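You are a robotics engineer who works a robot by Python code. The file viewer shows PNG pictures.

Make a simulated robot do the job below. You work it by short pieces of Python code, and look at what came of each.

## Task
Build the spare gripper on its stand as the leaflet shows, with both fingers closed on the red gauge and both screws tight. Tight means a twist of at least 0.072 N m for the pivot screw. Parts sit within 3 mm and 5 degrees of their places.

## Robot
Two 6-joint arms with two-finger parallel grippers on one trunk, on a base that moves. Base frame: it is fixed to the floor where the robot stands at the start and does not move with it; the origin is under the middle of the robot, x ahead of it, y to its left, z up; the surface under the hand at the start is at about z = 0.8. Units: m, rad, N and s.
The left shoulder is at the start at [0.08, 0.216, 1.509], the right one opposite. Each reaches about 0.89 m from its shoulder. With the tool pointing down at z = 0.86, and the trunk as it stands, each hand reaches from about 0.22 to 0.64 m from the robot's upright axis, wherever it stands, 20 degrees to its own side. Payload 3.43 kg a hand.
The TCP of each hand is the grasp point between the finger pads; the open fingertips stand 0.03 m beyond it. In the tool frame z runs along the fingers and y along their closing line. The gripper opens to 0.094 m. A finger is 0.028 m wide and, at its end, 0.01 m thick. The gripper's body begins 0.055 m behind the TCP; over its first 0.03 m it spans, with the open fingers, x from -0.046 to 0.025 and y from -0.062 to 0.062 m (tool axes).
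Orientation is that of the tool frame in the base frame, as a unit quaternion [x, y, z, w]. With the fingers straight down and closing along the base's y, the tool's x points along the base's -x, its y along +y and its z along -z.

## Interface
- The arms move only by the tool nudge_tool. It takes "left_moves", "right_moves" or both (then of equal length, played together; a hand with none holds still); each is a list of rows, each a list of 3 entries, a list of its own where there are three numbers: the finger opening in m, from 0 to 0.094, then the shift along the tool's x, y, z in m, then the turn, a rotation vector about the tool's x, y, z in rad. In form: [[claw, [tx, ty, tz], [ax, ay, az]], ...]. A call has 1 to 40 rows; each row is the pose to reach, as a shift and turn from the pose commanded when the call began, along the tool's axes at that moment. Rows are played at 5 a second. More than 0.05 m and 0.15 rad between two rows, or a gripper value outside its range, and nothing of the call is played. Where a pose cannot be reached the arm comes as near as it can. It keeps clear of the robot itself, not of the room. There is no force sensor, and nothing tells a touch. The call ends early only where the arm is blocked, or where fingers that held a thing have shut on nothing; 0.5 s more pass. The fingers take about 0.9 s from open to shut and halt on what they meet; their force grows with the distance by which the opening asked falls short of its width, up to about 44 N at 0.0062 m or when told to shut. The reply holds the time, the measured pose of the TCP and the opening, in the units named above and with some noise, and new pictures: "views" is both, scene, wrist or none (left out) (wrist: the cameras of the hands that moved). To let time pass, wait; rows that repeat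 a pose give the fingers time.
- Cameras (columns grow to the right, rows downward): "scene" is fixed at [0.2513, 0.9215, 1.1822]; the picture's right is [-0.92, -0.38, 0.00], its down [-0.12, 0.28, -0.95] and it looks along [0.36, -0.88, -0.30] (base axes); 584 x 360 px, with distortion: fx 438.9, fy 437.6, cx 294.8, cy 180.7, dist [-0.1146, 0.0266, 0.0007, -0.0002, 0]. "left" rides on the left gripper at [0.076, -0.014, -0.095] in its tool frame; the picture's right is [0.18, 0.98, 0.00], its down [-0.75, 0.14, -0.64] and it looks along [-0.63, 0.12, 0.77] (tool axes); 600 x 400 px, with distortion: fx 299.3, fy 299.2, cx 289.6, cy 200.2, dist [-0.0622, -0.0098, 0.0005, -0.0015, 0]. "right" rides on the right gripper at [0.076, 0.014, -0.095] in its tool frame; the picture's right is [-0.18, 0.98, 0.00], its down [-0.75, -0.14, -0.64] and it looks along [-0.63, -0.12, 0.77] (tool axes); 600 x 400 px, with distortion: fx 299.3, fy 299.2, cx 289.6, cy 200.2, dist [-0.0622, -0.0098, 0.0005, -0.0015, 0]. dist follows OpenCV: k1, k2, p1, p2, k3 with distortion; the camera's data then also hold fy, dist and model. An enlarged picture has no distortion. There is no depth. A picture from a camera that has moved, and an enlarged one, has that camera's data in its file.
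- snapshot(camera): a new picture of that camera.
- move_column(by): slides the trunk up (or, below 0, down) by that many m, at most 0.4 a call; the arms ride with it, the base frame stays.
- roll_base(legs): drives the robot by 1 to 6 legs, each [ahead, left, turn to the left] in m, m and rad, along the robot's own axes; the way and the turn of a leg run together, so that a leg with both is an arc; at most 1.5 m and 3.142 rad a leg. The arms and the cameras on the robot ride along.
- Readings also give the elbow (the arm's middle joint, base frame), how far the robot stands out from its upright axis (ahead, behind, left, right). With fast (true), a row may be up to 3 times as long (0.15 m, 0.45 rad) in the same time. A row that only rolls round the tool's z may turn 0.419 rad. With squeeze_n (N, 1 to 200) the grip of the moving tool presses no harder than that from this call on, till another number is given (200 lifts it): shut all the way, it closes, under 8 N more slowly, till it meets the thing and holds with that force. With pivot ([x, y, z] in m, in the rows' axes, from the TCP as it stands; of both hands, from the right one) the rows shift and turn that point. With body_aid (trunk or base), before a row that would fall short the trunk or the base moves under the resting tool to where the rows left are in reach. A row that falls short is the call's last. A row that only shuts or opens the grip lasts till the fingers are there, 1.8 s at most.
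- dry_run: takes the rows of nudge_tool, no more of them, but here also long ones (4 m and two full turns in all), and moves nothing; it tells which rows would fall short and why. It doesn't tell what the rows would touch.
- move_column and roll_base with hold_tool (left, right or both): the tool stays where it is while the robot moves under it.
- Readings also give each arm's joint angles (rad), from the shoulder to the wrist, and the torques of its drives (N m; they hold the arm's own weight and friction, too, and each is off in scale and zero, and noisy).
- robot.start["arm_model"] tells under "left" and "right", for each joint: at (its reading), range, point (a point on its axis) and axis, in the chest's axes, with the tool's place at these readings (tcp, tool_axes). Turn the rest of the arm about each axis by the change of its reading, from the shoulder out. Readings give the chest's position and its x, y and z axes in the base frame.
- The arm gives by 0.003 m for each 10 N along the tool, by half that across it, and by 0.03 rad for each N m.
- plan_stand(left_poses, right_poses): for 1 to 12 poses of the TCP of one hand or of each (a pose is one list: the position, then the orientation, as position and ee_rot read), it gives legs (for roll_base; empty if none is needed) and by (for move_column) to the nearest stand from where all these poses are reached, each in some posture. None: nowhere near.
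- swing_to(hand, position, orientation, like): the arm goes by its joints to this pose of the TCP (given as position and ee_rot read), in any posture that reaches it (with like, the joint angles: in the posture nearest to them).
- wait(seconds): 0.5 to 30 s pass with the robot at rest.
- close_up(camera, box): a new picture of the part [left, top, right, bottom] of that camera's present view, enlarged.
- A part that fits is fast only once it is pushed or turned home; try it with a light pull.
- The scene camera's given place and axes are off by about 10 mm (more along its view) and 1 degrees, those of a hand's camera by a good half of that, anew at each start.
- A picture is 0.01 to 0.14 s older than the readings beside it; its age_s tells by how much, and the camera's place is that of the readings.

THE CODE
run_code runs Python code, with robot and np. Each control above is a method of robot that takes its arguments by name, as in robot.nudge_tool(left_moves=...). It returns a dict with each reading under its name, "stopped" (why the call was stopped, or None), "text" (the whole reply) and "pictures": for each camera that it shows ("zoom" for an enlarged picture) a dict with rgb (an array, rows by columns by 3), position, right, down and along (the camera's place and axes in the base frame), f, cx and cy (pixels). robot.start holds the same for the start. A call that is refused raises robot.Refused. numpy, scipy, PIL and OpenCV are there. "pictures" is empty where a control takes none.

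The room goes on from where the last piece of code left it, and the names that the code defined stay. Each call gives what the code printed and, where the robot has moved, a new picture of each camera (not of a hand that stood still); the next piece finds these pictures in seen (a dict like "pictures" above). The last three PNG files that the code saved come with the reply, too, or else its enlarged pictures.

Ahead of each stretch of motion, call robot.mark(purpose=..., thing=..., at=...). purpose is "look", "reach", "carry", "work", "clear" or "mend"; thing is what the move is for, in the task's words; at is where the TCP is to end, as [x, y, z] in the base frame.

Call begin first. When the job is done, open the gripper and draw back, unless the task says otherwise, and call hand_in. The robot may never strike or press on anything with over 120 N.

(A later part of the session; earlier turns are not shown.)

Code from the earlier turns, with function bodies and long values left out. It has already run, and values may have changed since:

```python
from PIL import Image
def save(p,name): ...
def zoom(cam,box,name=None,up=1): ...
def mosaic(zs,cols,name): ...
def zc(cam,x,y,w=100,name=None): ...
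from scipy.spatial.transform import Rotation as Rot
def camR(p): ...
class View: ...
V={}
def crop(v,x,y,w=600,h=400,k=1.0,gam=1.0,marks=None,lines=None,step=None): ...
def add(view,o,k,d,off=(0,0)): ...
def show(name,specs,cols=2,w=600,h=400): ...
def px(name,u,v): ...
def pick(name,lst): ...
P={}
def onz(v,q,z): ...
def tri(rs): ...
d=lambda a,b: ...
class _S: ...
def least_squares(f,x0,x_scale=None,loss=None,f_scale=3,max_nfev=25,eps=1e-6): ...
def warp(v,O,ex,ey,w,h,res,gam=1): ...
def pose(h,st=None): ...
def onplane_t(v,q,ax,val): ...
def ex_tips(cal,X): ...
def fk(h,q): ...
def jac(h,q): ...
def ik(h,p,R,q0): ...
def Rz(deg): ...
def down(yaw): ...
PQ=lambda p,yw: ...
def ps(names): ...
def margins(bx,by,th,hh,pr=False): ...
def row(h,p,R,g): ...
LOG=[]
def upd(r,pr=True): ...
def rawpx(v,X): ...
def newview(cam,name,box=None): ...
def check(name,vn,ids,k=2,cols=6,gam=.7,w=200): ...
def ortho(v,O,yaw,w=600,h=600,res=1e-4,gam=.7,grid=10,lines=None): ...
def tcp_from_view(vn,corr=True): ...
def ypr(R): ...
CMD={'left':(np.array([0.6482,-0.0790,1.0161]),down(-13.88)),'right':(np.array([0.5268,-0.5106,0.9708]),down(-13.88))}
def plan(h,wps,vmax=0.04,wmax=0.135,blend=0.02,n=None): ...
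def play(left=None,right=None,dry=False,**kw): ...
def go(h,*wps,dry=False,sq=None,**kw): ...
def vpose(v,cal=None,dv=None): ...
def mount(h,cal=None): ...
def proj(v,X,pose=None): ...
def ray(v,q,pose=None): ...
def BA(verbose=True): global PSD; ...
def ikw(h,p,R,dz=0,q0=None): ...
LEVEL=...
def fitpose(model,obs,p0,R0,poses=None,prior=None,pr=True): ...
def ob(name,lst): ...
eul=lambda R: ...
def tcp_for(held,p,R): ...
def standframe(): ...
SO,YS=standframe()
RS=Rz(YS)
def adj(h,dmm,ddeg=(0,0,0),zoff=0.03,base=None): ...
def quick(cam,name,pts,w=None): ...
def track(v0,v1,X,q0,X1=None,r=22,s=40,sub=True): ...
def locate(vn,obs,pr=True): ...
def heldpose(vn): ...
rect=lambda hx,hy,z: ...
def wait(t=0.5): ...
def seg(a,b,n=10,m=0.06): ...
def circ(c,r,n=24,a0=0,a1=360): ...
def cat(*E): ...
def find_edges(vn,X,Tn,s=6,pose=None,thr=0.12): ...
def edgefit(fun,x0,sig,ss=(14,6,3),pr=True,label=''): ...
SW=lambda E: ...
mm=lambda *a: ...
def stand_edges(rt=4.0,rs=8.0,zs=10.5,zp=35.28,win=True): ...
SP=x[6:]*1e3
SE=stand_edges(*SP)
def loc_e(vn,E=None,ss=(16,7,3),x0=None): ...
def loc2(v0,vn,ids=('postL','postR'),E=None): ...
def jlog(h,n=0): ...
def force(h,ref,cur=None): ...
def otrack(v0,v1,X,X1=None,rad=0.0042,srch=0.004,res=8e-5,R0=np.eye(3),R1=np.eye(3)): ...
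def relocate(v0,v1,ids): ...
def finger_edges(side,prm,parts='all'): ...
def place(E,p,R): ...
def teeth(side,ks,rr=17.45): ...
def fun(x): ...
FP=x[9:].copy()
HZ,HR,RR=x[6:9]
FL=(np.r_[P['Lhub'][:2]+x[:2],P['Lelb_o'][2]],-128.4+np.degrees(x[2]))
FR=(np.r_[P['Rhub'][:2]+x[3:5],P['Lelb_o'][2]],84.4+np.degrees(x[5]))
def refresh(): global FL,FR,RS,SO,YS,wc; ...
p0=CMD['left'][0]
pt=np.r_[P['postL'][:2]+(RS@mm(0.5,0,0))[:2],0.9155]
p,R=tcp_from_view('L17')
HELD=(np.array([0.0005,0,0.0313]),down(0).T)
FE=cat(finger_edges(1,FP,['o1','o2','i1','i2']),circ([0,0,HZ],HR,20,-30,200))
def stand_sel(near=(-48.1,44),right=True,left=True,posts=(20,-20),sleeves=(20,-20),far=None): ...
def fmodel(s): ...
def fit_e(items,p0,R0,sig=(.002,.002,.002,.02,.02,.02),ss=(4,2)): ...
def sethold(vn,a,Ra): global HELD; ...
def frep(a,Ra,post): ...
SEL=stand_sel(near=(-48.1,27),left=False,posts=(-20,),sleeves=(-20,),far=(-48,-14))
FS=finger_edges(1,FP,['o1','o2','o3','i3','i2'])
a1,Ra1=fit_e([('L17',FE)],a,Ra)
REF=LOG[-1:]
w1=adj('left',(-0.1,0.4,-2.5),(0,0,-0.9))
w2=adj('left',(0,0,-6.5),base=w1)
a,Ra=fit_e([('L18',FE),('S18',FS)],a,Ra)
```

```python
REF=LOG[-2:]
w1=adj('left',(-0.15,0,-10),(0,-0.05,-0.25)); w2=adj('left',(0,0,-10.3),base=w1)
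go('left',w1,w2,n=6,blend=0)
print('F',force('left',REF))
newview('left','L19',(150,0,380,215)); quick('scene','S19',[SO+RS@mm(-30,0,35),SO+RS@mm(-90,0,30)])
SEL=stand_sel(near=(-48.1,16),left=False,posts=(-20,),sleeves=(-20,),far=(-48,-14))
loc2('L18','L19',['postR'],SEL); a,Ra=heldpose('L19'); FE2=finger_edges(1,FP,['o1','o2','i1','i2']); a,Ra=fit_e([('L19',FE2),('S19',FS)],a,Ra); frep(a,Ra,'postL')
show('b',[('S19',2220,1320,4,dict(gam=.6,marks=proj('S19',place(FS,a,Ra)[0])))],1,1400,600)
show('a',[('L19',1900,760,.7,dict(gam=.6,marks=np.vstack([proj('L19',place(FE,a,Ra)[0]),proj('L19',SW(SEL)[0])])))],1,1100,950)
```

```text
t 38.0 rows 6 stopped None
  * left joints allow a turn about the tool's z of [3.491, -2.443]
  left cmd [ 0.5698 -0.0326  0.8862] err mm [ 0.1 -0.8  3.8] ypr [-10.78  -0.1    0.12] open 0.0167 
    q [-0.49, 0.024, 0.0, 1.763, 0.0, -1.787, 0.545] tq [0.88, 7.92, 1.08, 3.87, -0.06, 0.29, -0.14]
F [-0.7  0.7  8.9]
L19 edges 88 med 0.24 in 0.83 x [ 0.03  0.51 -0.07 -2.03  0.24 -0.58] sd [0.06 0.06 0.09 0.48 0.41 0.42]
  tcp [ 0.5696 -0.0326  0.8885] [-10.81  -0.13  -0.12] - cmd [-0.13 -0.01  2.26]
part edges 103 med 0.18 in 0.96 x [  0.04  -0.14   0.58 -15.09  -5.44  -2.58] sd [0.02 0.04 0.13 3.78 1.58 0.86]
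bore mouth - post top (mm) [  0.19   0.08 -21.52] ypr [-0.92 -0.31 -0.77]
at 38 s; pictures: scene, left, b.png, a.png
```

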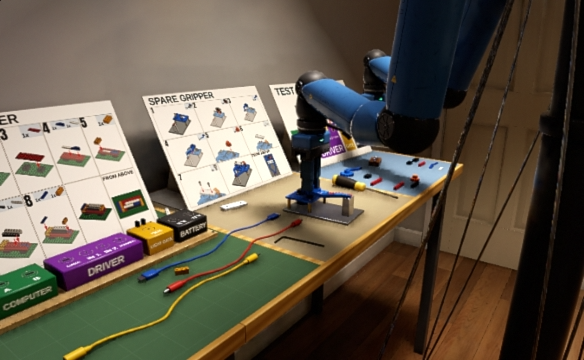

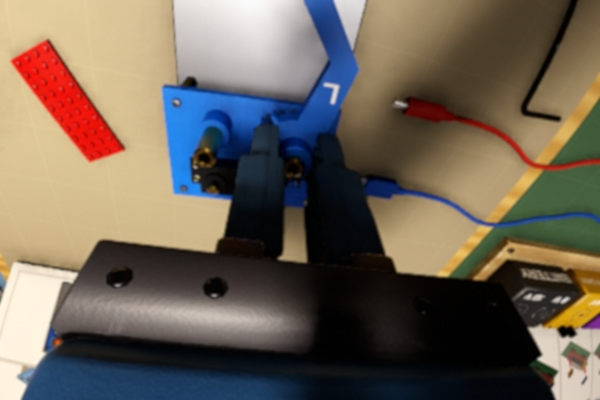

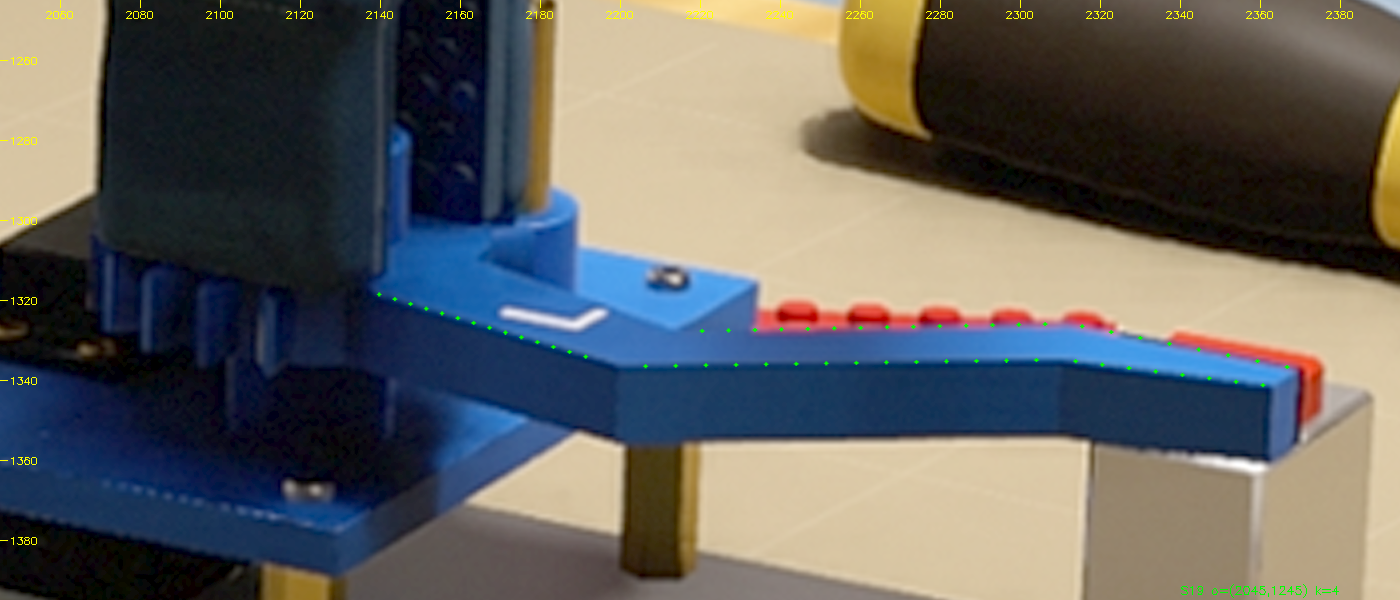

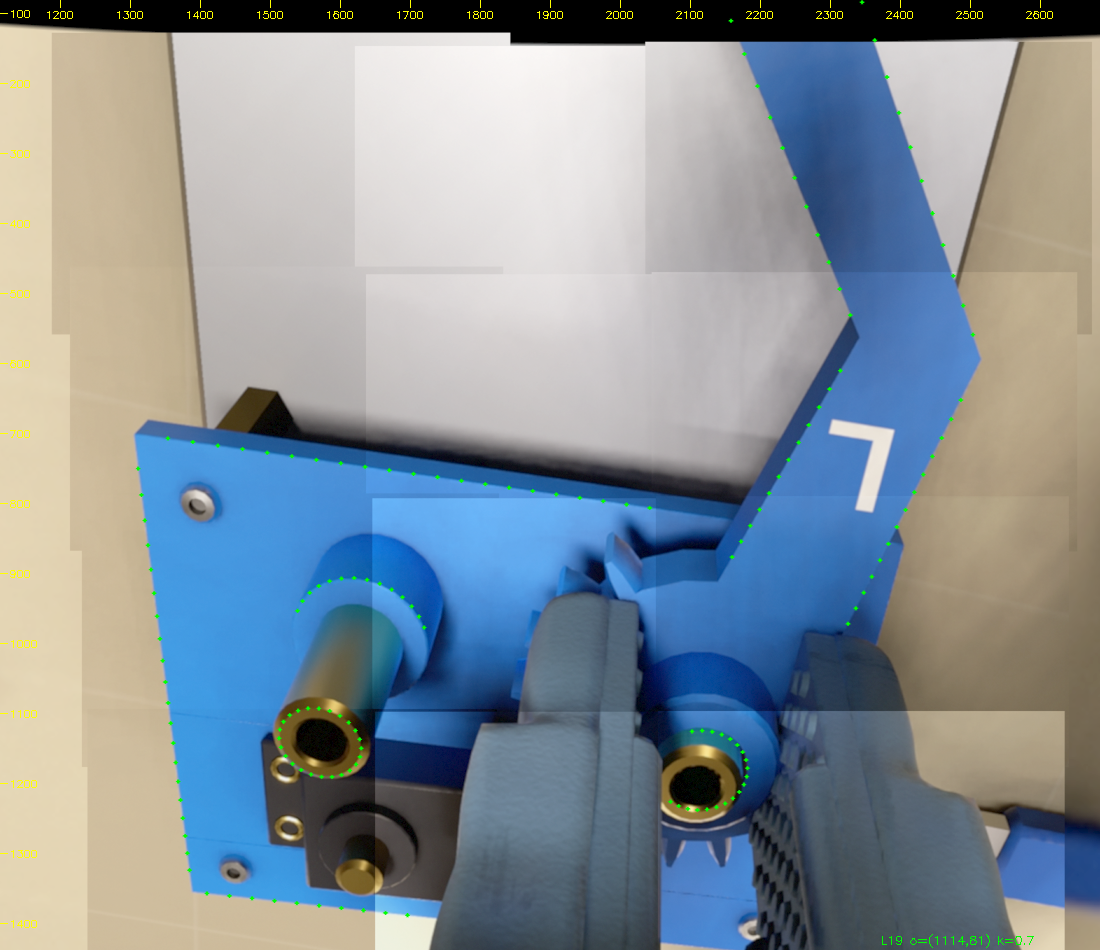

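```python
robot.mark(purpose='work',thing='left finger',at=[0.5696,-0.0328,0.8885])
pl=plan('left',[adj('left',(0,0,1.4),(0,0,1.15))],n=3); pl.append((*pl[-1][:2],0.03))
play(left=pl)
robot.mark(purpose='reach',thing='right finger',at=[float(FR[0][0]),float(FR[0][1]),0.8365])
p0=CMD['left'][0]
wl=[(p0+[0,0,0.03],None,0.034),((0.66,0.04,0.925),down(-22),0.065),((0.735,0.045,0.895),down(-27),0.08)]
wr=[(np.r_[FR[0][:2]+[-0.004,-0.012],0.885],down(70),0.04),(np.r_[FR[0][:2],0.853],down(FR[1]),0.032)]
pr=plan('right',wr,blend=0.03); pl=plan('left',wl,blend=0.025,n=len(pr))
print(robot.dry_run(left_moves=[row('left',*pl[-1])]*3,right_moves=[row('right',*pr[-1]),row('right',(0.563,-0.072,0.93),down(-9),.03),row('right',(0.595,-0.078,0.89),down(-9),.03)])['text'])
play(left=pl,right=pr)
newview('right','R2',(215,0,400,200))
show('a',[('R2',2000,720,.9,dict(gam=.7,marks=proj('R2',place(cat(finger_edges(-1,FP),circ([0,0,HZ],HR)),FR[0],Rz(FR[1]))[0])))],1,1000,1100)
```

```text
t 39.3 rows 4 stopped None
  * left joints allow a turn about the tool's z of [3.491, -2.443]
  left cmd [ 0.5698 -0.0326  0.8876] err mm [ 0.2 -0.9  2.3] ypr [-9.64 -0.11  0.01] open 0.0298 
    q [-0.492, 0.024, 0.0, 1.765, 0.0, -1.789, 0.565] tq [1.47, 8.58, 0.73, 5.7, -0.01, 0.21, -0.17]
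every row is in reach
t 43.2 rows 15 stopped None
  * left joints allow a turn about the tool's z of [2.793, -2.967]
  * right joints allow a turn about the tool's z of [4.887, -1.047]
  left cmd [0.735 0.045 0.895] err mm [ 0.3 -1.6  0.6] ypr [-26.96  -0.03  -0.11] open 0.0801 
    q [-0.124, 0.314, 0.0, 1.407, 0.002, -1.719, -0.105] tq [0.98, 14.51, 0.91, 6.91, -0.07, 0.05, -0.19]
  right cmd [ 0.572  -0.3906  0.853 ] err mm [-0.4 -0.4  1.1] ypr [84.25  0.08 -0.08] open 0.033 
    q [0.208, 0.171, 0.0, 1.47, -0.002, -1.641, -1.92] tq [0.09, 11.81, -0.44, 6.05, -0.16, 0.05, -0.08]
at 43 s; pictures: scene, right, left, a.png
```

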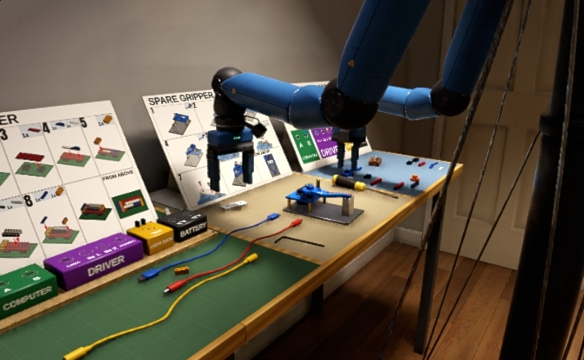

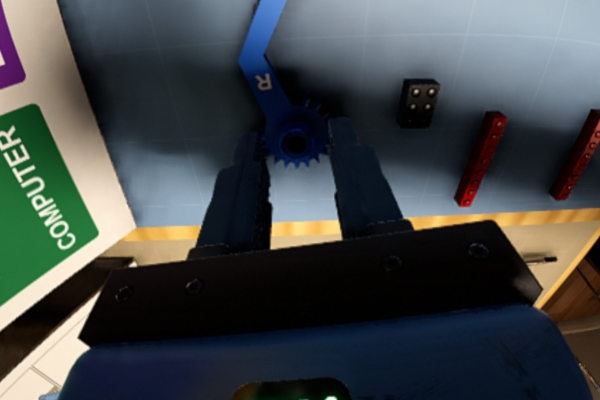

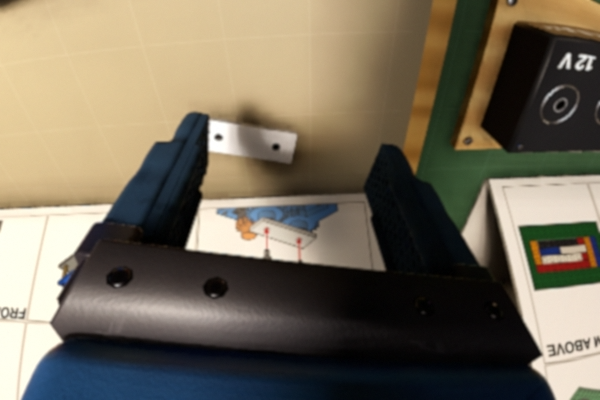

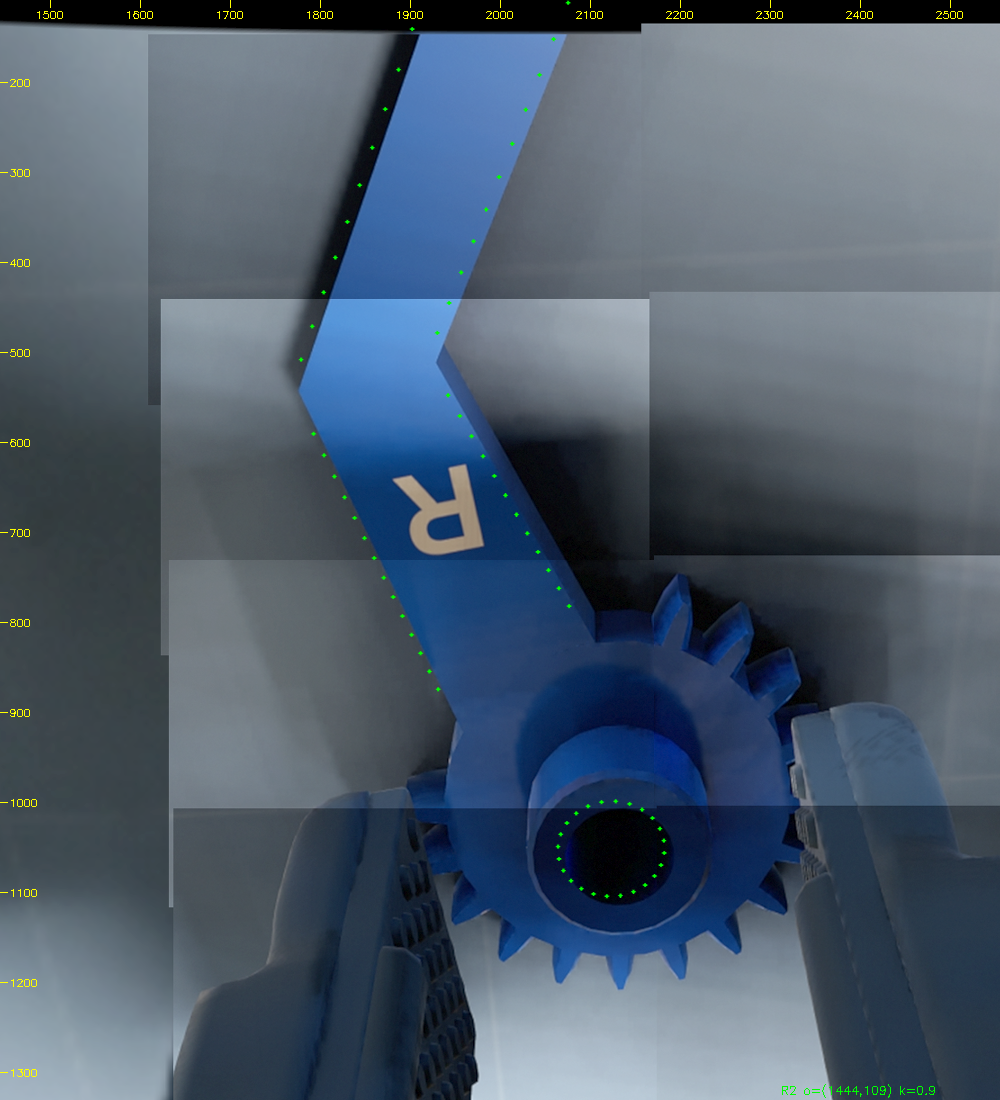

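```python
pick('a',[('Rhub',617,856),('Relb_o',299,391),('Relb_i',436,362)])
V['R2'].tile(*rawpx(V['R2'],P['tp_c']))
for k in ('elb_o','elb_i'): P['R'+k]=FR[0]+Rz(FR[1])@fmodel(-1)[k]
LEVEL.append(['Relb_o','Relb_i','Lelb_o'])
newview('left','L20',(190,105,310,175)); V['L20'].tile(*rawpx(V['L20'],P['b12']))
check('a','R1',['Relb_o','Relb_i']); check('b','R2',['tp_c','Rhub','Relb_o','Relb_i'],w=300,cols=4,gam=.5); check('c','L20',['bar_nl','bar_fl','bar_hl','bar_hr','b12'],w=240,cols=5)
```

```text
at 43 s; pictures: a.png, b.png, c.png
```

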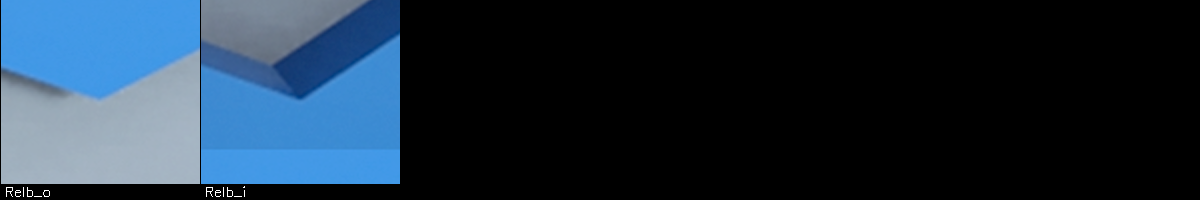

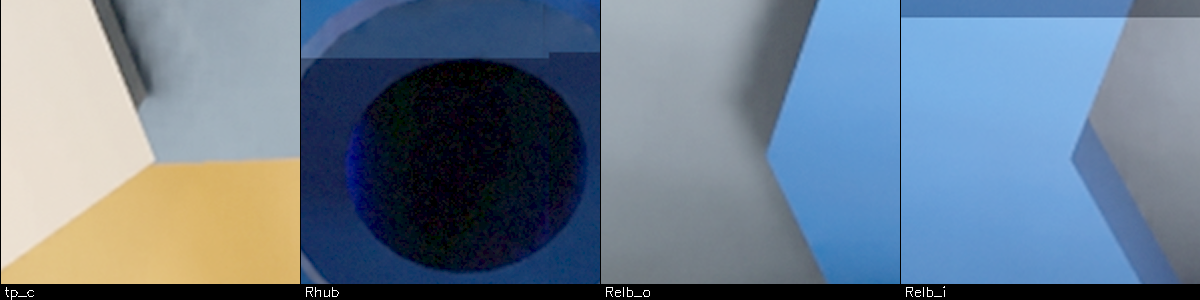

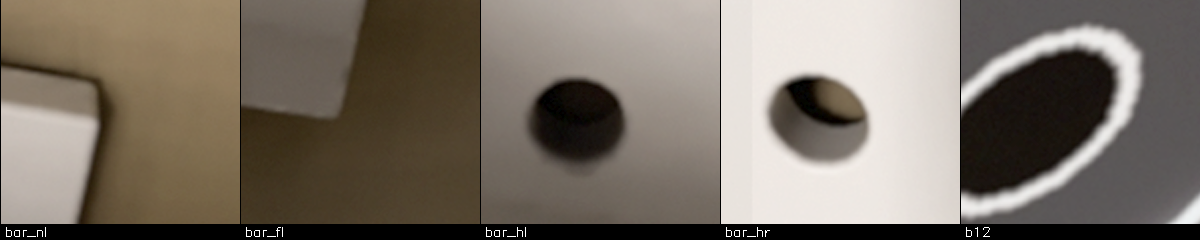

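```python
pick('a',[('Relb_o',100,100),('Relb_i',300,100)]); pick('b',[('tp_c',156,162),('Rhub',466.5,166),('Relb_o',766,156),('Relb_i',1071,159)])
pick('c',[('bar_nl',100,120),('bar_fl',340,120),('bar_hl',577,120.5),('bar_hr',819,120.5)])
BA(['postL','postR','Rhub','mat_tan','bar_hl','bar_hr']); refresh()
p,R=tcp_from_view('R2'); print(p,ypr(R),FR)
tgt=FR[0]+[0,0,0.031]; dlt=tgt-p; print(dlt)
pl=plan('right',[(CMD['right'][0]+dlt*[.8,.8,1],None,0.024)],n=4); pl.append((*pl[-1][:2],0.0))
play(right=pl,squeeze_n=25)
newview('right','R3',(215,0,360,200))
print(tcp_from_view('R3')[0])
show('a',[('R3',2000,720,.8,dict(gam=.6,marks=proj('R3',place(cat(finger_edges(-1,FP),circ([0,0,HZ],HR)),FR[0],Rz(FR[1]))[0])))],1,850,1000)
```

```text
scene mm/mrad [  7.9    2.22  28.41  16.74  26.2  -10.1   -0.55] sd [1.01 1.04 1.59 0.93 0.91 1.1  1.64]
left mm/mrad [-2.78  1.21 -0.21 -0.76  4.62  8.72 -0.73] sd [0.19 0.26 0.56 1.3  1.01 0.83 1.28]
right mm/mrad [-4.72  5.13 -5.05  7.58  3.19  5.6  -0.15] sd [0.24 0.35 0.61 1.96 1.27 0.96 1.61]
L0 31 rms 0.69 dv [-0.11 -0.28  0.56 -0.29  0.47 -0.07] []
L1 18 rms 0.42 dv [-0.32 -0.89 -0.14 -0.52  0.23 -0.63] []
L15 7 rms 0.39 dv [ 0.28 -0.05  1.02 -0.69  0.16  1.12] []
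L2 3 rms 0.35 dv [-0.07  0.2   1.24 -0.34 -0.18 -0.06] []
L20 4 rms 0.18 dv [ 0.18  0.88  0.06  0.34 -0.09  0.2 ] []
L3 13 rms 0.22 dv [-0.13 -0.45 -0.07 -0.36 -0.04 -0.36] []
L5 10 rms 0.29 dv [ 0.12  0.96 -0.25  0.59  0.33 -0.08] []
R0 22 rms 0.69 dv [-0.12 -0.66 -0.16  0.28  0.54 -0.54] []
R1 12 rms 0.41 dv [-0.13  0.52 -0.18  0.48 -0.22 -0.5 ] []
R2 4 rms 0.30 dv [ 0.45 -0.23 -0.88 -0.17 -0.35  0.37] []
S0 40 rms 0.54 dv [ 0.  0. -0.  0.  0.  0.] []
S1 2 rms 0.46 dv [-0. -0.  0. -0. -0. -0.] []
S3 10 rms 0.56 dv [ 0.  0. -0.  0.  0.  0.] []
postL [ 0.5694 -0.033   0.8719] [0.3 0.4 0.5]
postR [ 0.5631 -0.0725  0.8719] [0.3 0.4 0.5]
Rhub [ 0.5717 -0.3905  0.8156] [0.4 0.4 0.5]
mat_tan [0.4582 0.1957 0.7982] [0.4 0.5 0.6]
bar_hl [0.7605 0.0244 0.8055] [0.4 0.4 0.5]
bar_hr [ 0.7423 -0.0111  0.8054] [0.4 0.4 0.5]
[ 0.5662 -0.0528  0.8367] -9.012063957104473
[ 0.5714 -0.3909  0.8526] [84.2197  0.1197  0.0353] (array([ 0.5718, -0.3905,  0.8055]), np.float64(84.41546429290986))
[ 0.0004  0.0004 -0.016 ]
t 45.2 rows 5 stopped None
  * right joints allow a turn about the tool's z of [4.887, -1.047]
  right cmd [ 0.5723 -0.3902  0.837 ] err mm [-0.1  3.   0.7] ypr [84.25  0.08 -0.08] open 0.0169 
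    q [0.202, 0.175, 0.0, 1.417, -0.002, -1.59, -1.915] tq [-0.05, 11.13, -0.29, 4.95, 0.02, 0.13, -0.08]
[ 0.5727 -0.3887  0.8379]
at 45 s; pictures: scene, right, a.png
```

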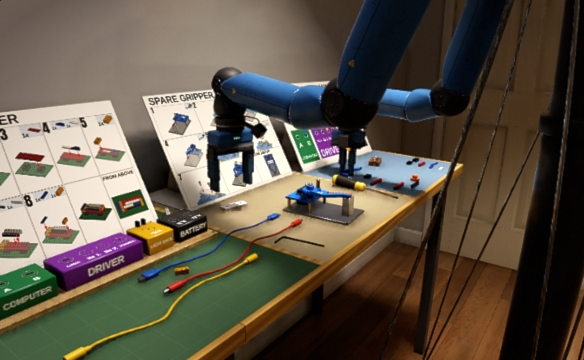

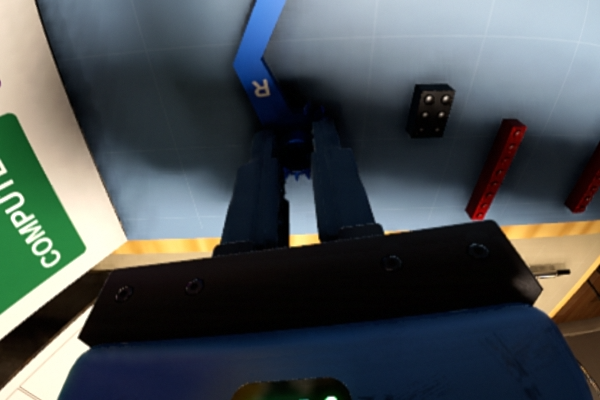

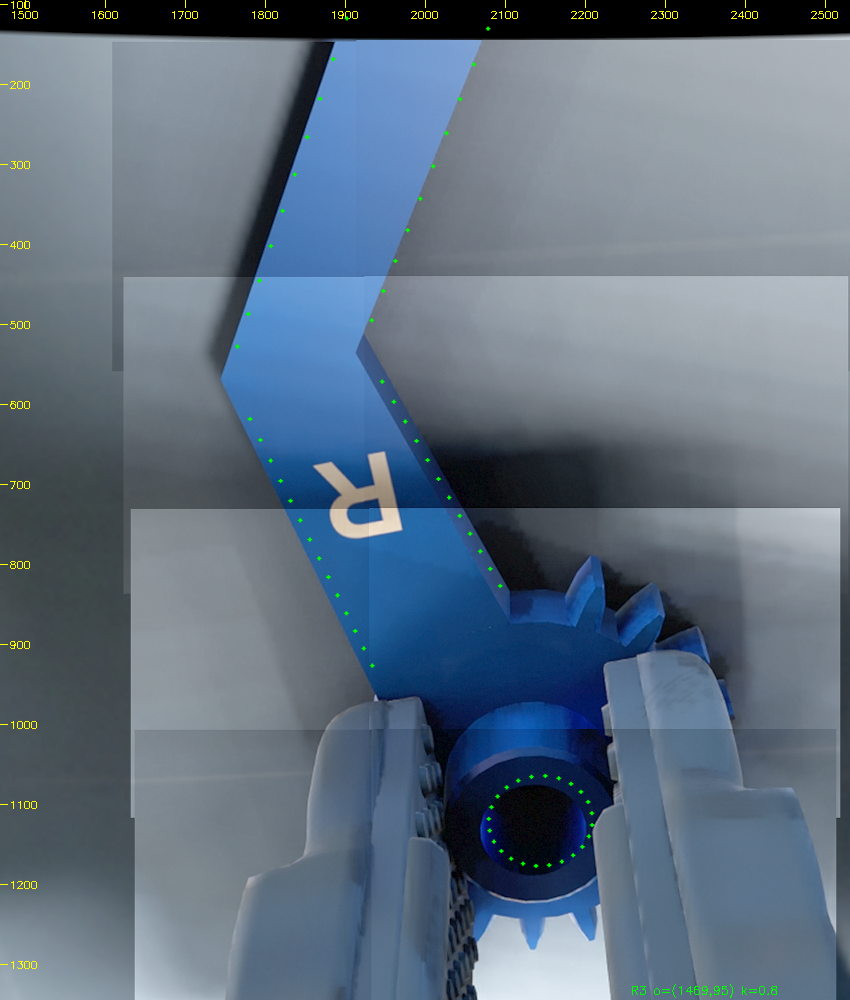

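```python
FER=cat(finger_edges(-1,FP,['o1','o2','i1','i2']),circ([0,0,HZ],HR,24))
a,Ra=fitpose(fmodel(-1),ob('a',[('elb_o',221,379),('elb_i',356,352),('hub',533,830),('root_i',510,617)]),FR[0],Rz(FR[1]),prior=[.002]*3+[.002,.002,.02])
a,Ra=fit_e([('R3',FER)],a,Ra,sig=(.002,.002,.002,.001,.001,.02)); sethold('R3',a,Ra)
pt,Rt=tcp_for(HELD,P['postR']+mm(0,0,7.8+4),Rz(YS+0.5)); print(pt,ypr(Rt)); yw=ypr(Rt)[0]
robot.mark(purpose='carry',thing='right finger',at=[float(pt[0]),float(pt[1]),0.8885])
p0=CMD['right'][0]
go('right',(p0+[0,0.006,0.06],down(72)),(np.r_[p0[:2]*.55+pt[:2]*.45,0.93],down(30)),(pt+[0,0,0.014],down(yw)),(pt,down(yw)),blend=0.025)
newview('right','R4',(215,0,450,200)); quick('scene','S20',[SO+RS@mm(-30,0,35),SO+RS@mm(-90,0,30)])
SER=stand_sel(near=(-26,5),right=False,left=False,posts=(20,),sleeves=(),far=(12,44))
SER=cat(SER,seg(mm(30,44,0),mm(53,44,0),8))
loc2('L5','R4',['postL'],SER)
a,Ra=heldpose('R4')
LF=(np.r_[P['postL'][:2],SO[2]+0.021],Rz(YS))
show('a',[('R4',2300,760,.8,dict(gam=.6,marks=np.vstack([proj('R4',place(FER,a,Ra)[0]),proj('R4',SW(SER)[0]),proj('R4',place(FE2,*LF)[0])])))],1,1300,1050)
show('b',[('S20',2200,1290,3,dict(gam=.6,marks=proj('S20',place(finger_edges(-1,FP),a,Ra)[0])))],1,1400,800)
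```

```text
fit res px [0.3 1.8 2.8 4.5] sd [0.06 0.07 0.19 1.99 1.98 1.6 ]
part edges 68 med 0.32 in 0.91 x [ 0.07 -0.12  0.74  0.23  0.13 -2.78] sd [0.02 0.03 0.07 0.95 0.92 0.55]
in hand [ 1.7049 -0.1479 31.065 ] [-0.2287 -0.1053  0.0792]
[ 0.5648 -0.0726  0.9148] [-8.2835  0.1056 -0.0788]
t 49.3 rows 15 stopped None
  * right joints allow a turn about the tool's z of [2.443, -3.491]
  right cmd [ 0.5648 -0.0726  0.9148] err mm [ 0.9 -0.5  1. ] ypr [-8.26 -0.11  0.12] open 0.0169 
    q [-0.593, 0.117, 0.0, 1.735, 0.002, -1.85, 0.496] tq [0.7, 11.33, -0.07, 5.66, -0.07, 0.09, -0.15]
R4 edges 50 med 0.20 in 1.00 x [ 0.3   1.67 -1.2  -3.26 -2.03 -1.18] sd [0.08 0.1  0.19 0.97 0.54 0.74]
  tcp [ 0.5661 -0.0717  0.9141] [-8.28 -0.04 -0.07] - cmd [ 1.26  0.88 -0.7 ]
at 49 s; pictures: scene, right, a.png, b.png
```

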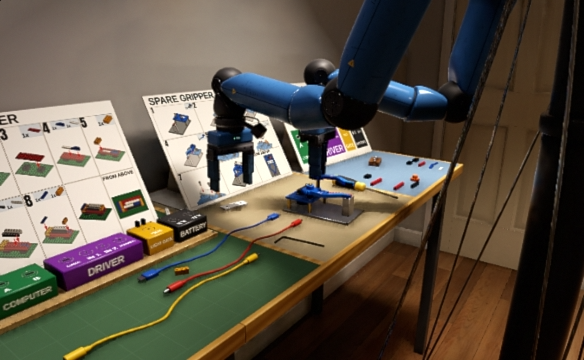

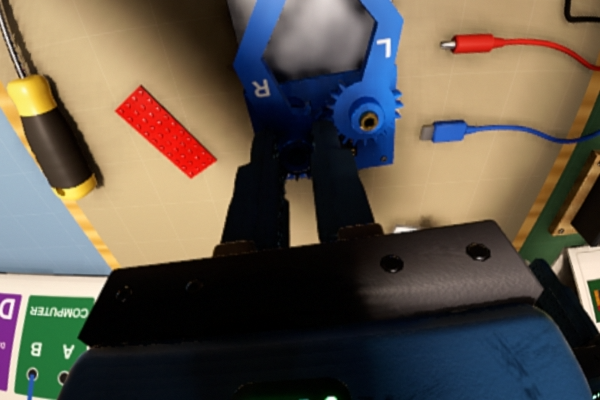

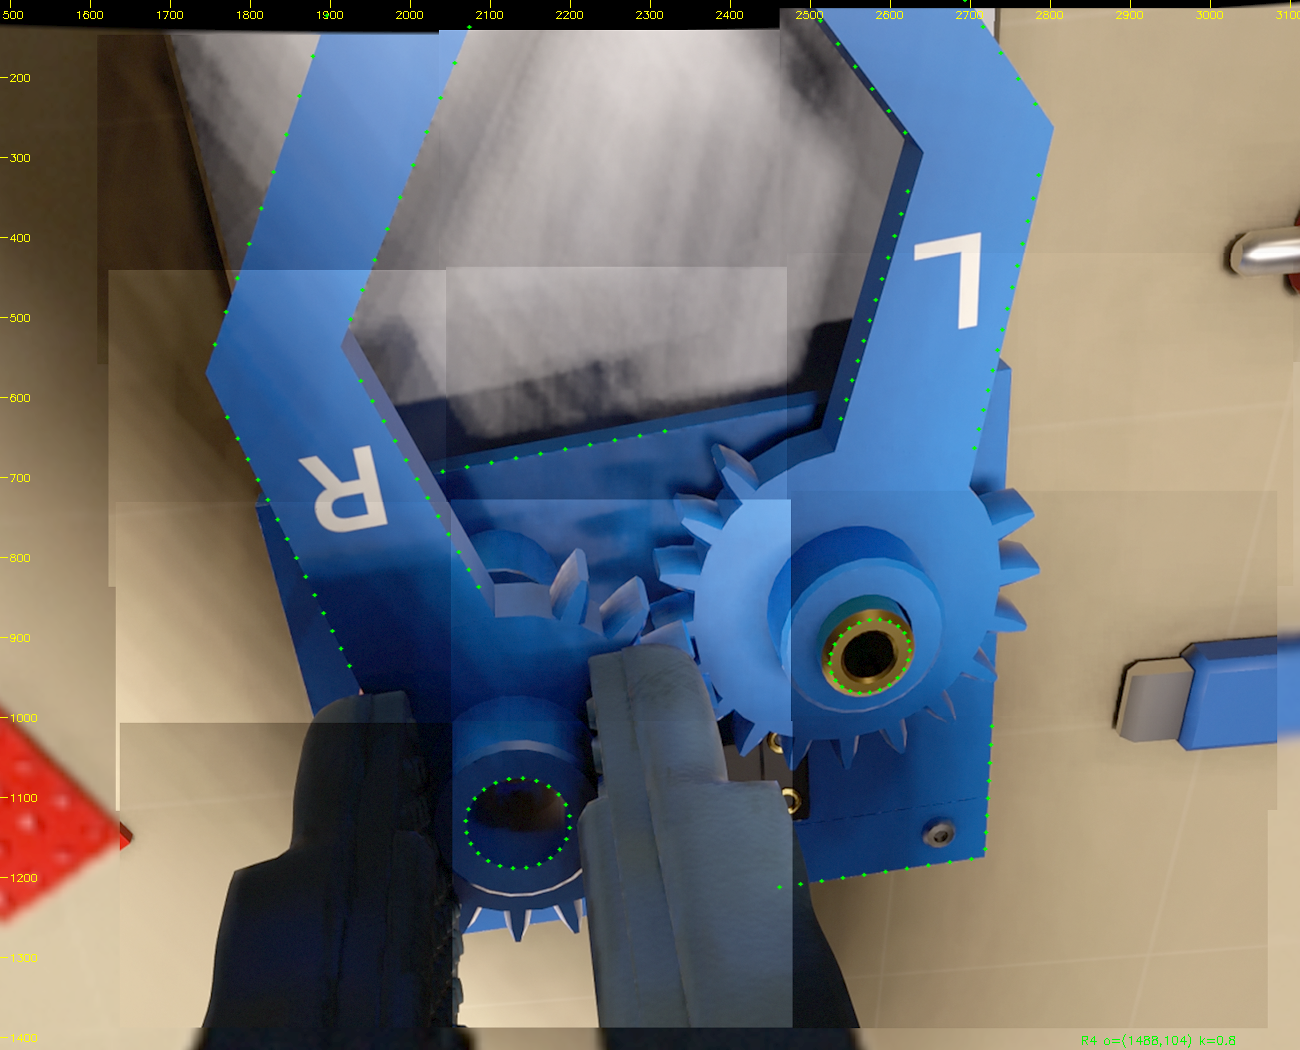

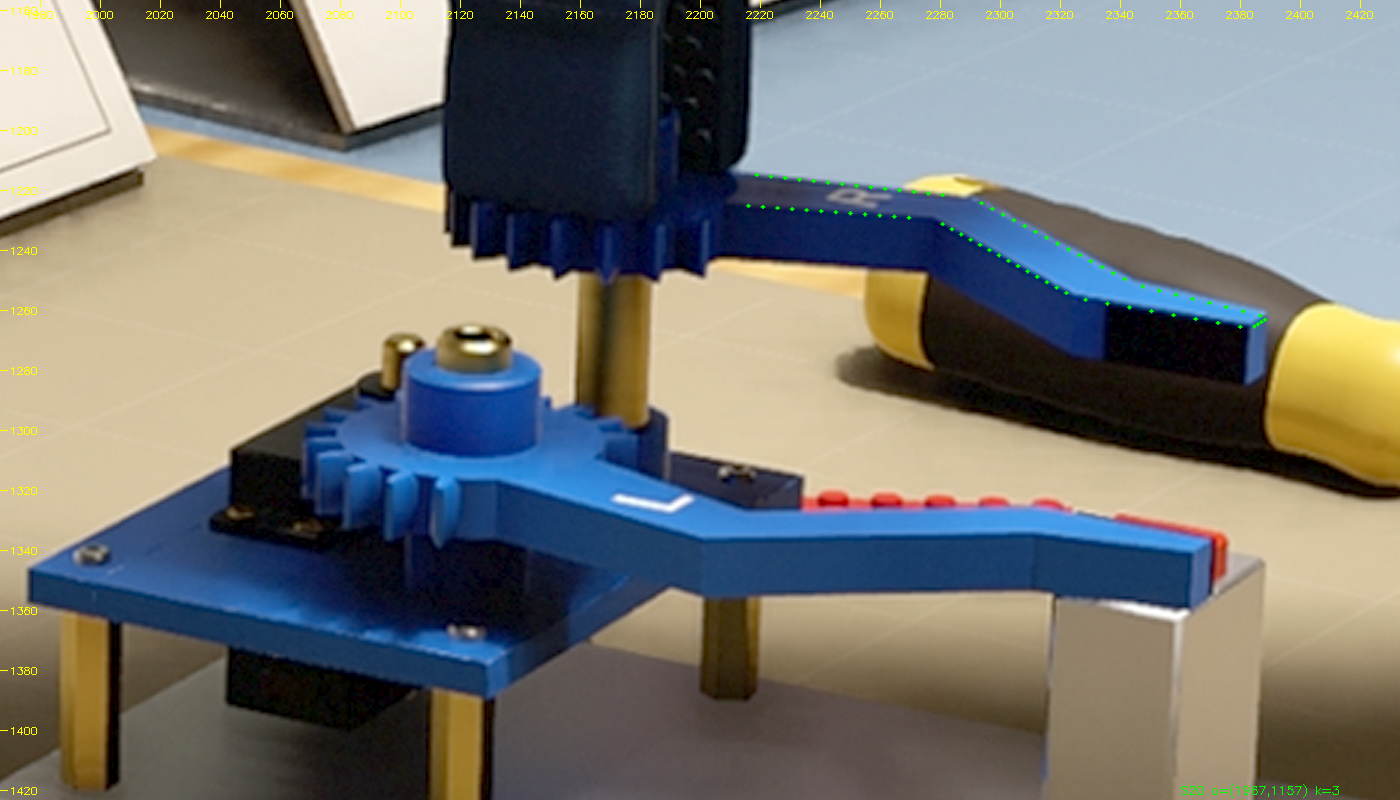

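```python
SER2=cat(SER,seg(mm(-14,-48.1,0),mm(15,-48.1,0),8),circ(mm(0,-20,SP[2]),SP[1]*1e-3,4,175,200))
loc2('L5','R4',['postL'],SER2); a,Ra=heldpose('R4')
FSR=cat(finger_edges(-1,FP,['o1','o2','o3','i3','i2']),place(finger_edges(-1,FP,['i1','i2']),mm(0,0,-7.7),np.eye(3)))
a,Ra=fit_e([('R4',FER),('S20',FSR)],a,Ra); frep(a,Ra,'postR'); sethold('R4',a,Ra)
FEL=cat(FE2,teeth(1,range(-6,5),RR*1e3))
LF=fit_e([('R4',FEL),('S20',finger_edges(1,FP,['o1','o2','o3','i2']))],LF[0],Rz(YS-0.5),sig=(.0003,.0003,.0005,.003,.003,.02)); frep(*LF,'postL')
show('a',[('S0',2355,1350,8,dict(gam=.6)),('S19',2355,1350,8,dict(gam=.6)),('S20',2355,1350,8,dict(gam=.6))],3,600,400)
Image.fromarray(np.hstack([ortho('L5',FL[0]+Rz(FL[1])@mm(-88,-15,0),FL[1],500,600,4e-5,.45,1),ortho('R1',FR[0]+Rz(FR[1])@mm(-88,15,0),FR[1],500,600,4e-5,.4,1),ortho('L0',SO+RS@mm(-89,0,21),YS,500,600,4e-5,.8,1)])).save('b.png')
```

```text
R4 edges 60 med 0.16 in 0.98 x [ 0.22  1.77 -0.87 -4.71 -1.59 -0.35] sd [0.07 0.09 0.07 0.5  0.46 0.45]
  tcp [ 0.566  -0.0717  0.9144] [-8.24 -0.03 -0.16] - cmd [ 1.16  0.9  -0.36]
part edges 152 med 0.21 in 0.97 x [ 0.15 -0.02 -0.31  0.09  3.76  1.61] sd [0.02 0.02 0.06 1.69 1.14 0.55]
bore mouth - post top (mm) [1.22 1.02 3.32] ypr [ 0.64  0.08 -0.11]
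in hand [ 1.5512 -0.1471 31.3746] [-0.1358  0.1082  0.0527]
part edges 108 med 0.17 in 0.99 x [ 0.07  0.25  0.15 -2.31  0.98  7.  ] sd [0.02 0.02 0.05 1.85 0.76 0.56]
bore mouth - post top (mm) [  0.02   0.23 -21.87] ypr [-0.1   0.03 -0.14]
at 49 s; pictures: a.png, b.png
```

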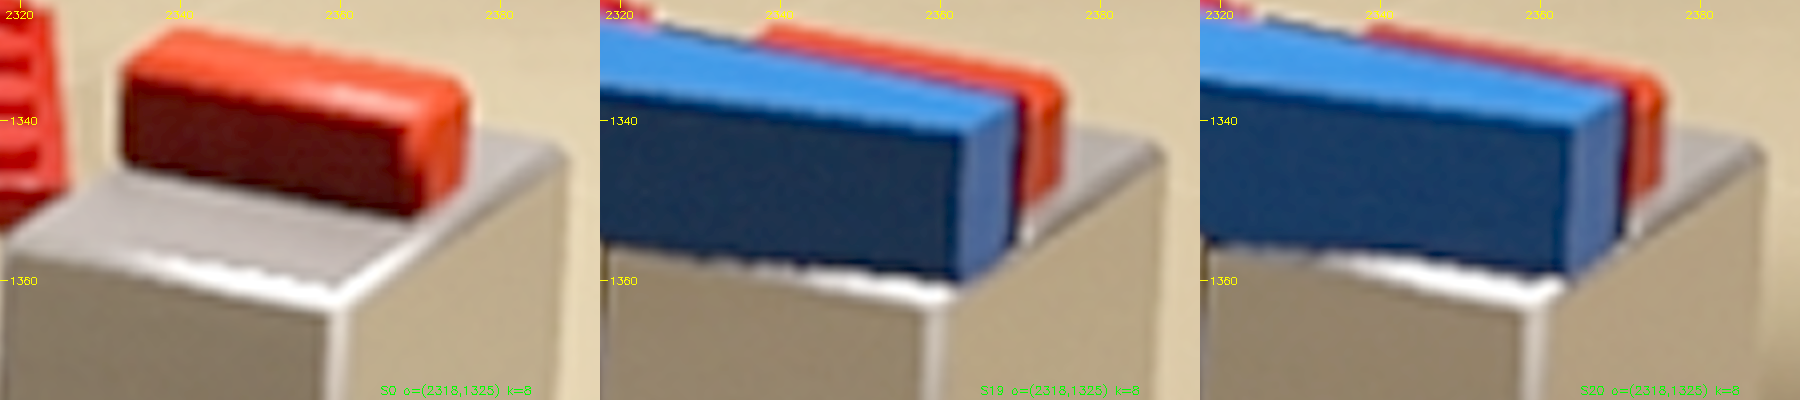

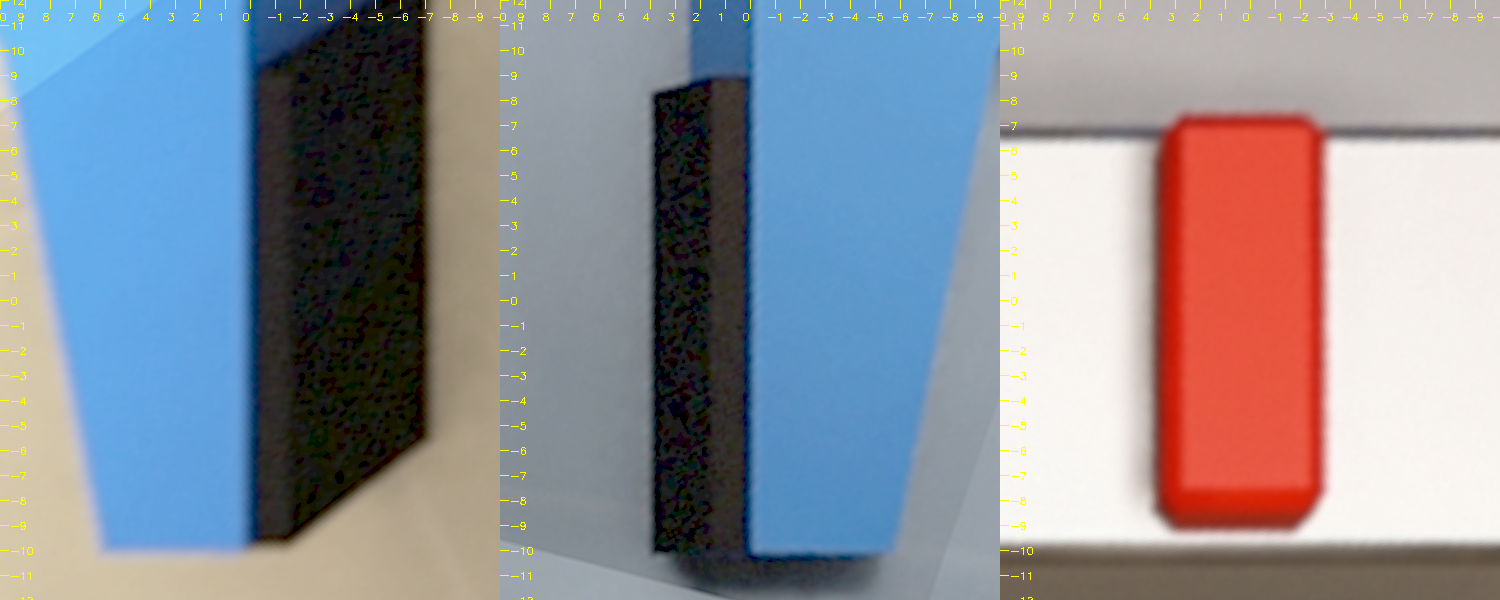

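```python
go('right',adj('right',(-1.05,-0.9,-2.2)),n=3)
newview('right','R5',(215,0,410,190)); quick('scene','S21',[SO+RS@mm(-50,-20,40)])
loc2('R4','R5',['postL'],SER2); a,Ra=heldpose('R5'); frep(a,Ra,'postR')
b=RS.T@(a+Ra@mm(0,0,-7.8)-P['postR'])*1e3
REF=LOG[-2:]
if np.hypot(*b[:2])<0.75:
    go('right',adj('right',(-b[0]*.7,-b[1]*.7,-b[2]-4.5)),n=4)
    print('F',force('right',REF))
    newview('right','R6',(215,0,420,195)); quick('scene','S22',[SO+RS@mm(-50,-20,40)])
    loc2('R4','R6',['postL'],SER2); a,Ra=heldpose('R6'); frep(a,Ra,'postR')
sv='S22' if 'S22' in V else 'S21'
show('b',[(sv,2220,1290,4,dict(gam=.6,marks=proj(sv,place(FSR,a,Ra)[0])))],1,1400,700)
```

```text
t 50.0 rows 3 stopped None
  * right joints allow a turn about the tool's z of [2.443, -3.491]
  right cmd [ 0.5637 -0.0733  0.9126] err mm [ 0.3 -0.3  0.8] ypr [-8.26 -0.11  0.01] open 0.0169 
    q [-0.592, 0.11, 0.0, 1.737, 0.0, -1.845, 0.496] tq [0.32, 11.02, -0.16, 6.16, -0.04, 0.1, -0.09]
R5 edges 60 med 0.18 in 0.90 x [-1.04  0.64 -0.68 -3.67  0.73  1.01] sd [0.07 0.09 0.07 0.54 0.46 0.46]
  tcp [ 0.5644 -0.0728  0.9121] [-8.26  0.02 -0.16] - cmd [ 0.78  0.48 -0.45]
bore mouth - post top (mm) [-0.17 -0.37  1.04] ypr [ 0.62  0.13 -0.11]
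t 51.0 rows 4 stopped None
  * right joints allow a turn about the tool's z of [2.443, -3.491]
  right cmd [ 0.5638 -0.0731  0.907 ] err mm [2.  0.4 1.1] ypr [-8.26 -0.11  0.01] open 0.0169 
    q [-0.592, 0.108, 0.0, 1.721, 0.0, -1.829, 0.494] tq [0.27, 10.34, -0.51, 5.7, -0.07, 0.07, -0.09]
F [0.2 0.1 1.4]
R6 edges 58 med 0.23 in 0.95 x [ 0.13  0.25  0.77 -3.29  0.11  0.98] sd [0.07 0.08 0.07 0.52 0.45 0.48]
  tcp [ 0.5647 -0.073   0.9075] [-8.27  0.03 -0.16] - cmd [0.89 0.04 0.44]
bore mouth - post top (mm) [ 0.12 -0.52 -3.61] ypr [ 0.61  0.14 -0.11]
at 51 s; pictures: scene, right, b.png
```

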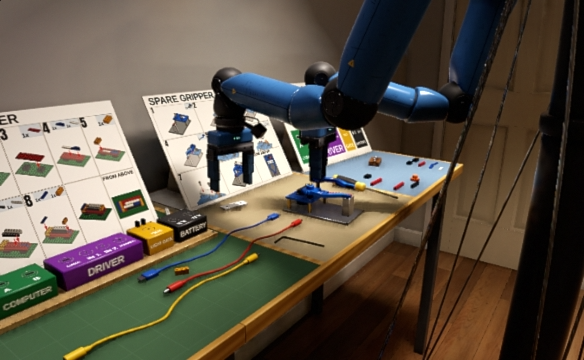

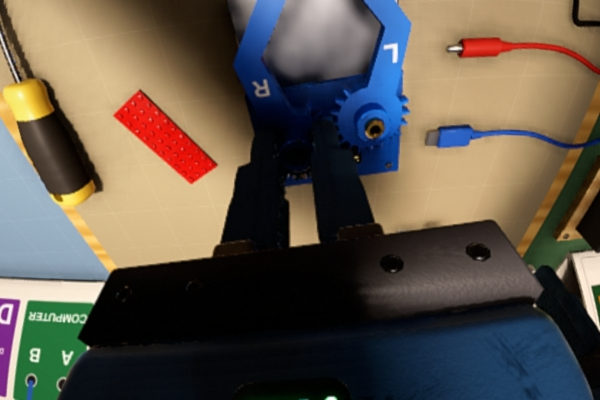

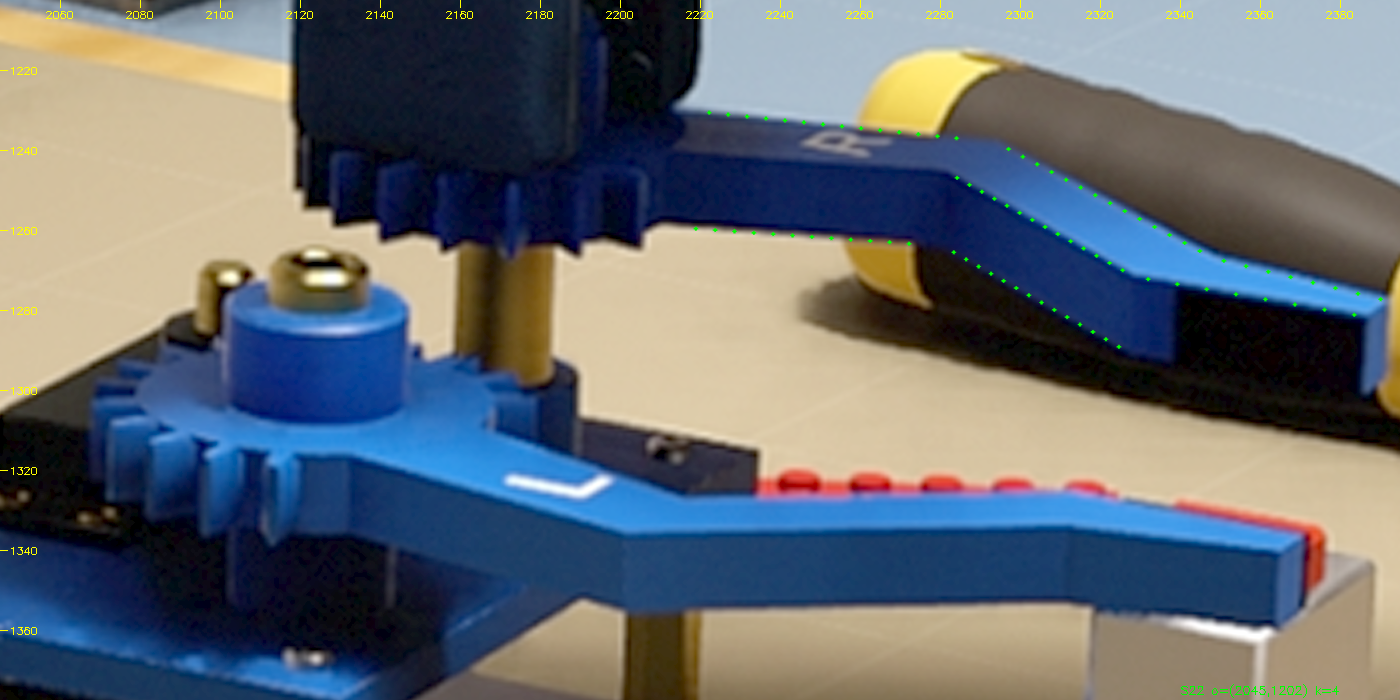

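```python
REF=LOG[-3:]
go('right',adj('right',(-0.1,0.45,-18.8)),n=6)
print('F',force('right',REF))
newview('right','R7',(215,0,440,215)); quick('scene','S23',[SO+RS@mm(-50,-20,30)])
loc2('R6','R7',['postL'],SER2); a,Ra=heldpose('R7'); frep(a,Ra,'postR')
LF=fit_e([('R7',FEL),('S23',finger_edges(1,FP,['o1','o2','o3','i2']))],*LF,sig=(.0003,.0003,.0005,.003,.003,.02)); frep(*LF,'postL')
show('b',[('S23',2220,1300,4,dict(gam=.6,marks=proj('S23',place(FSR,a,Ra)[0])))],1,1400,600)
show('a',[('R7',2300,800,.75,dict(gam=.6,marks=np.vstack([proj('R7',place(FER,a,Ra)[0]),proj('R7',SW(SER2)[0])])))],1,1200,1000)
```

```text
t 52.6 rows 6 stopped None
  * right joints allow a turn about the tool's z of [2.443, -3.491]
  right cmd [ 0.5638 -0.0726  0.8882] err mm [2.  0.7 2.3] ypr [-8.38 -0.11  0.01] open 0.0169 
    q [-0.595, 0.105, 0.0, 1.669, -0.002, -1.773, 0.497] tq [-1.01, 10.04, -0.15, 4.4, 0.64, 0.28, -0.09]
F [ 0.8 -3.6  4.2]
R7 edges 57 med 0.26 in 0.86 x [ 0.1   1.22 -0.9  -2.25 -0.14 -2.29] sd [0.06 0.08 0.06 0.52 0.43 0.48]
  tcp [ 0.5647 -0.0721  0.8893] [-8.39 -0.02 -0.15] - cmd [0.9  0.5  1.03]
bore mouth - post top (mm) [ -0.01   0.4  -21.82] ypr [ 0.48  0.09 -0.1 ]
part edges 105 med 0.12 in 0.96 x [-0.07  0.04  0.09 -2.31 -0.33 -2.22] sd [0.02 0.02 0.04 1.66 0.68 0.54]
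bore mouth - post top (mm) [ -0.05   0.25 -21.79] ypr [-0.23 -0.01 -0.27]
at 53 s; pictures: scene, right, b.png, a.png
```

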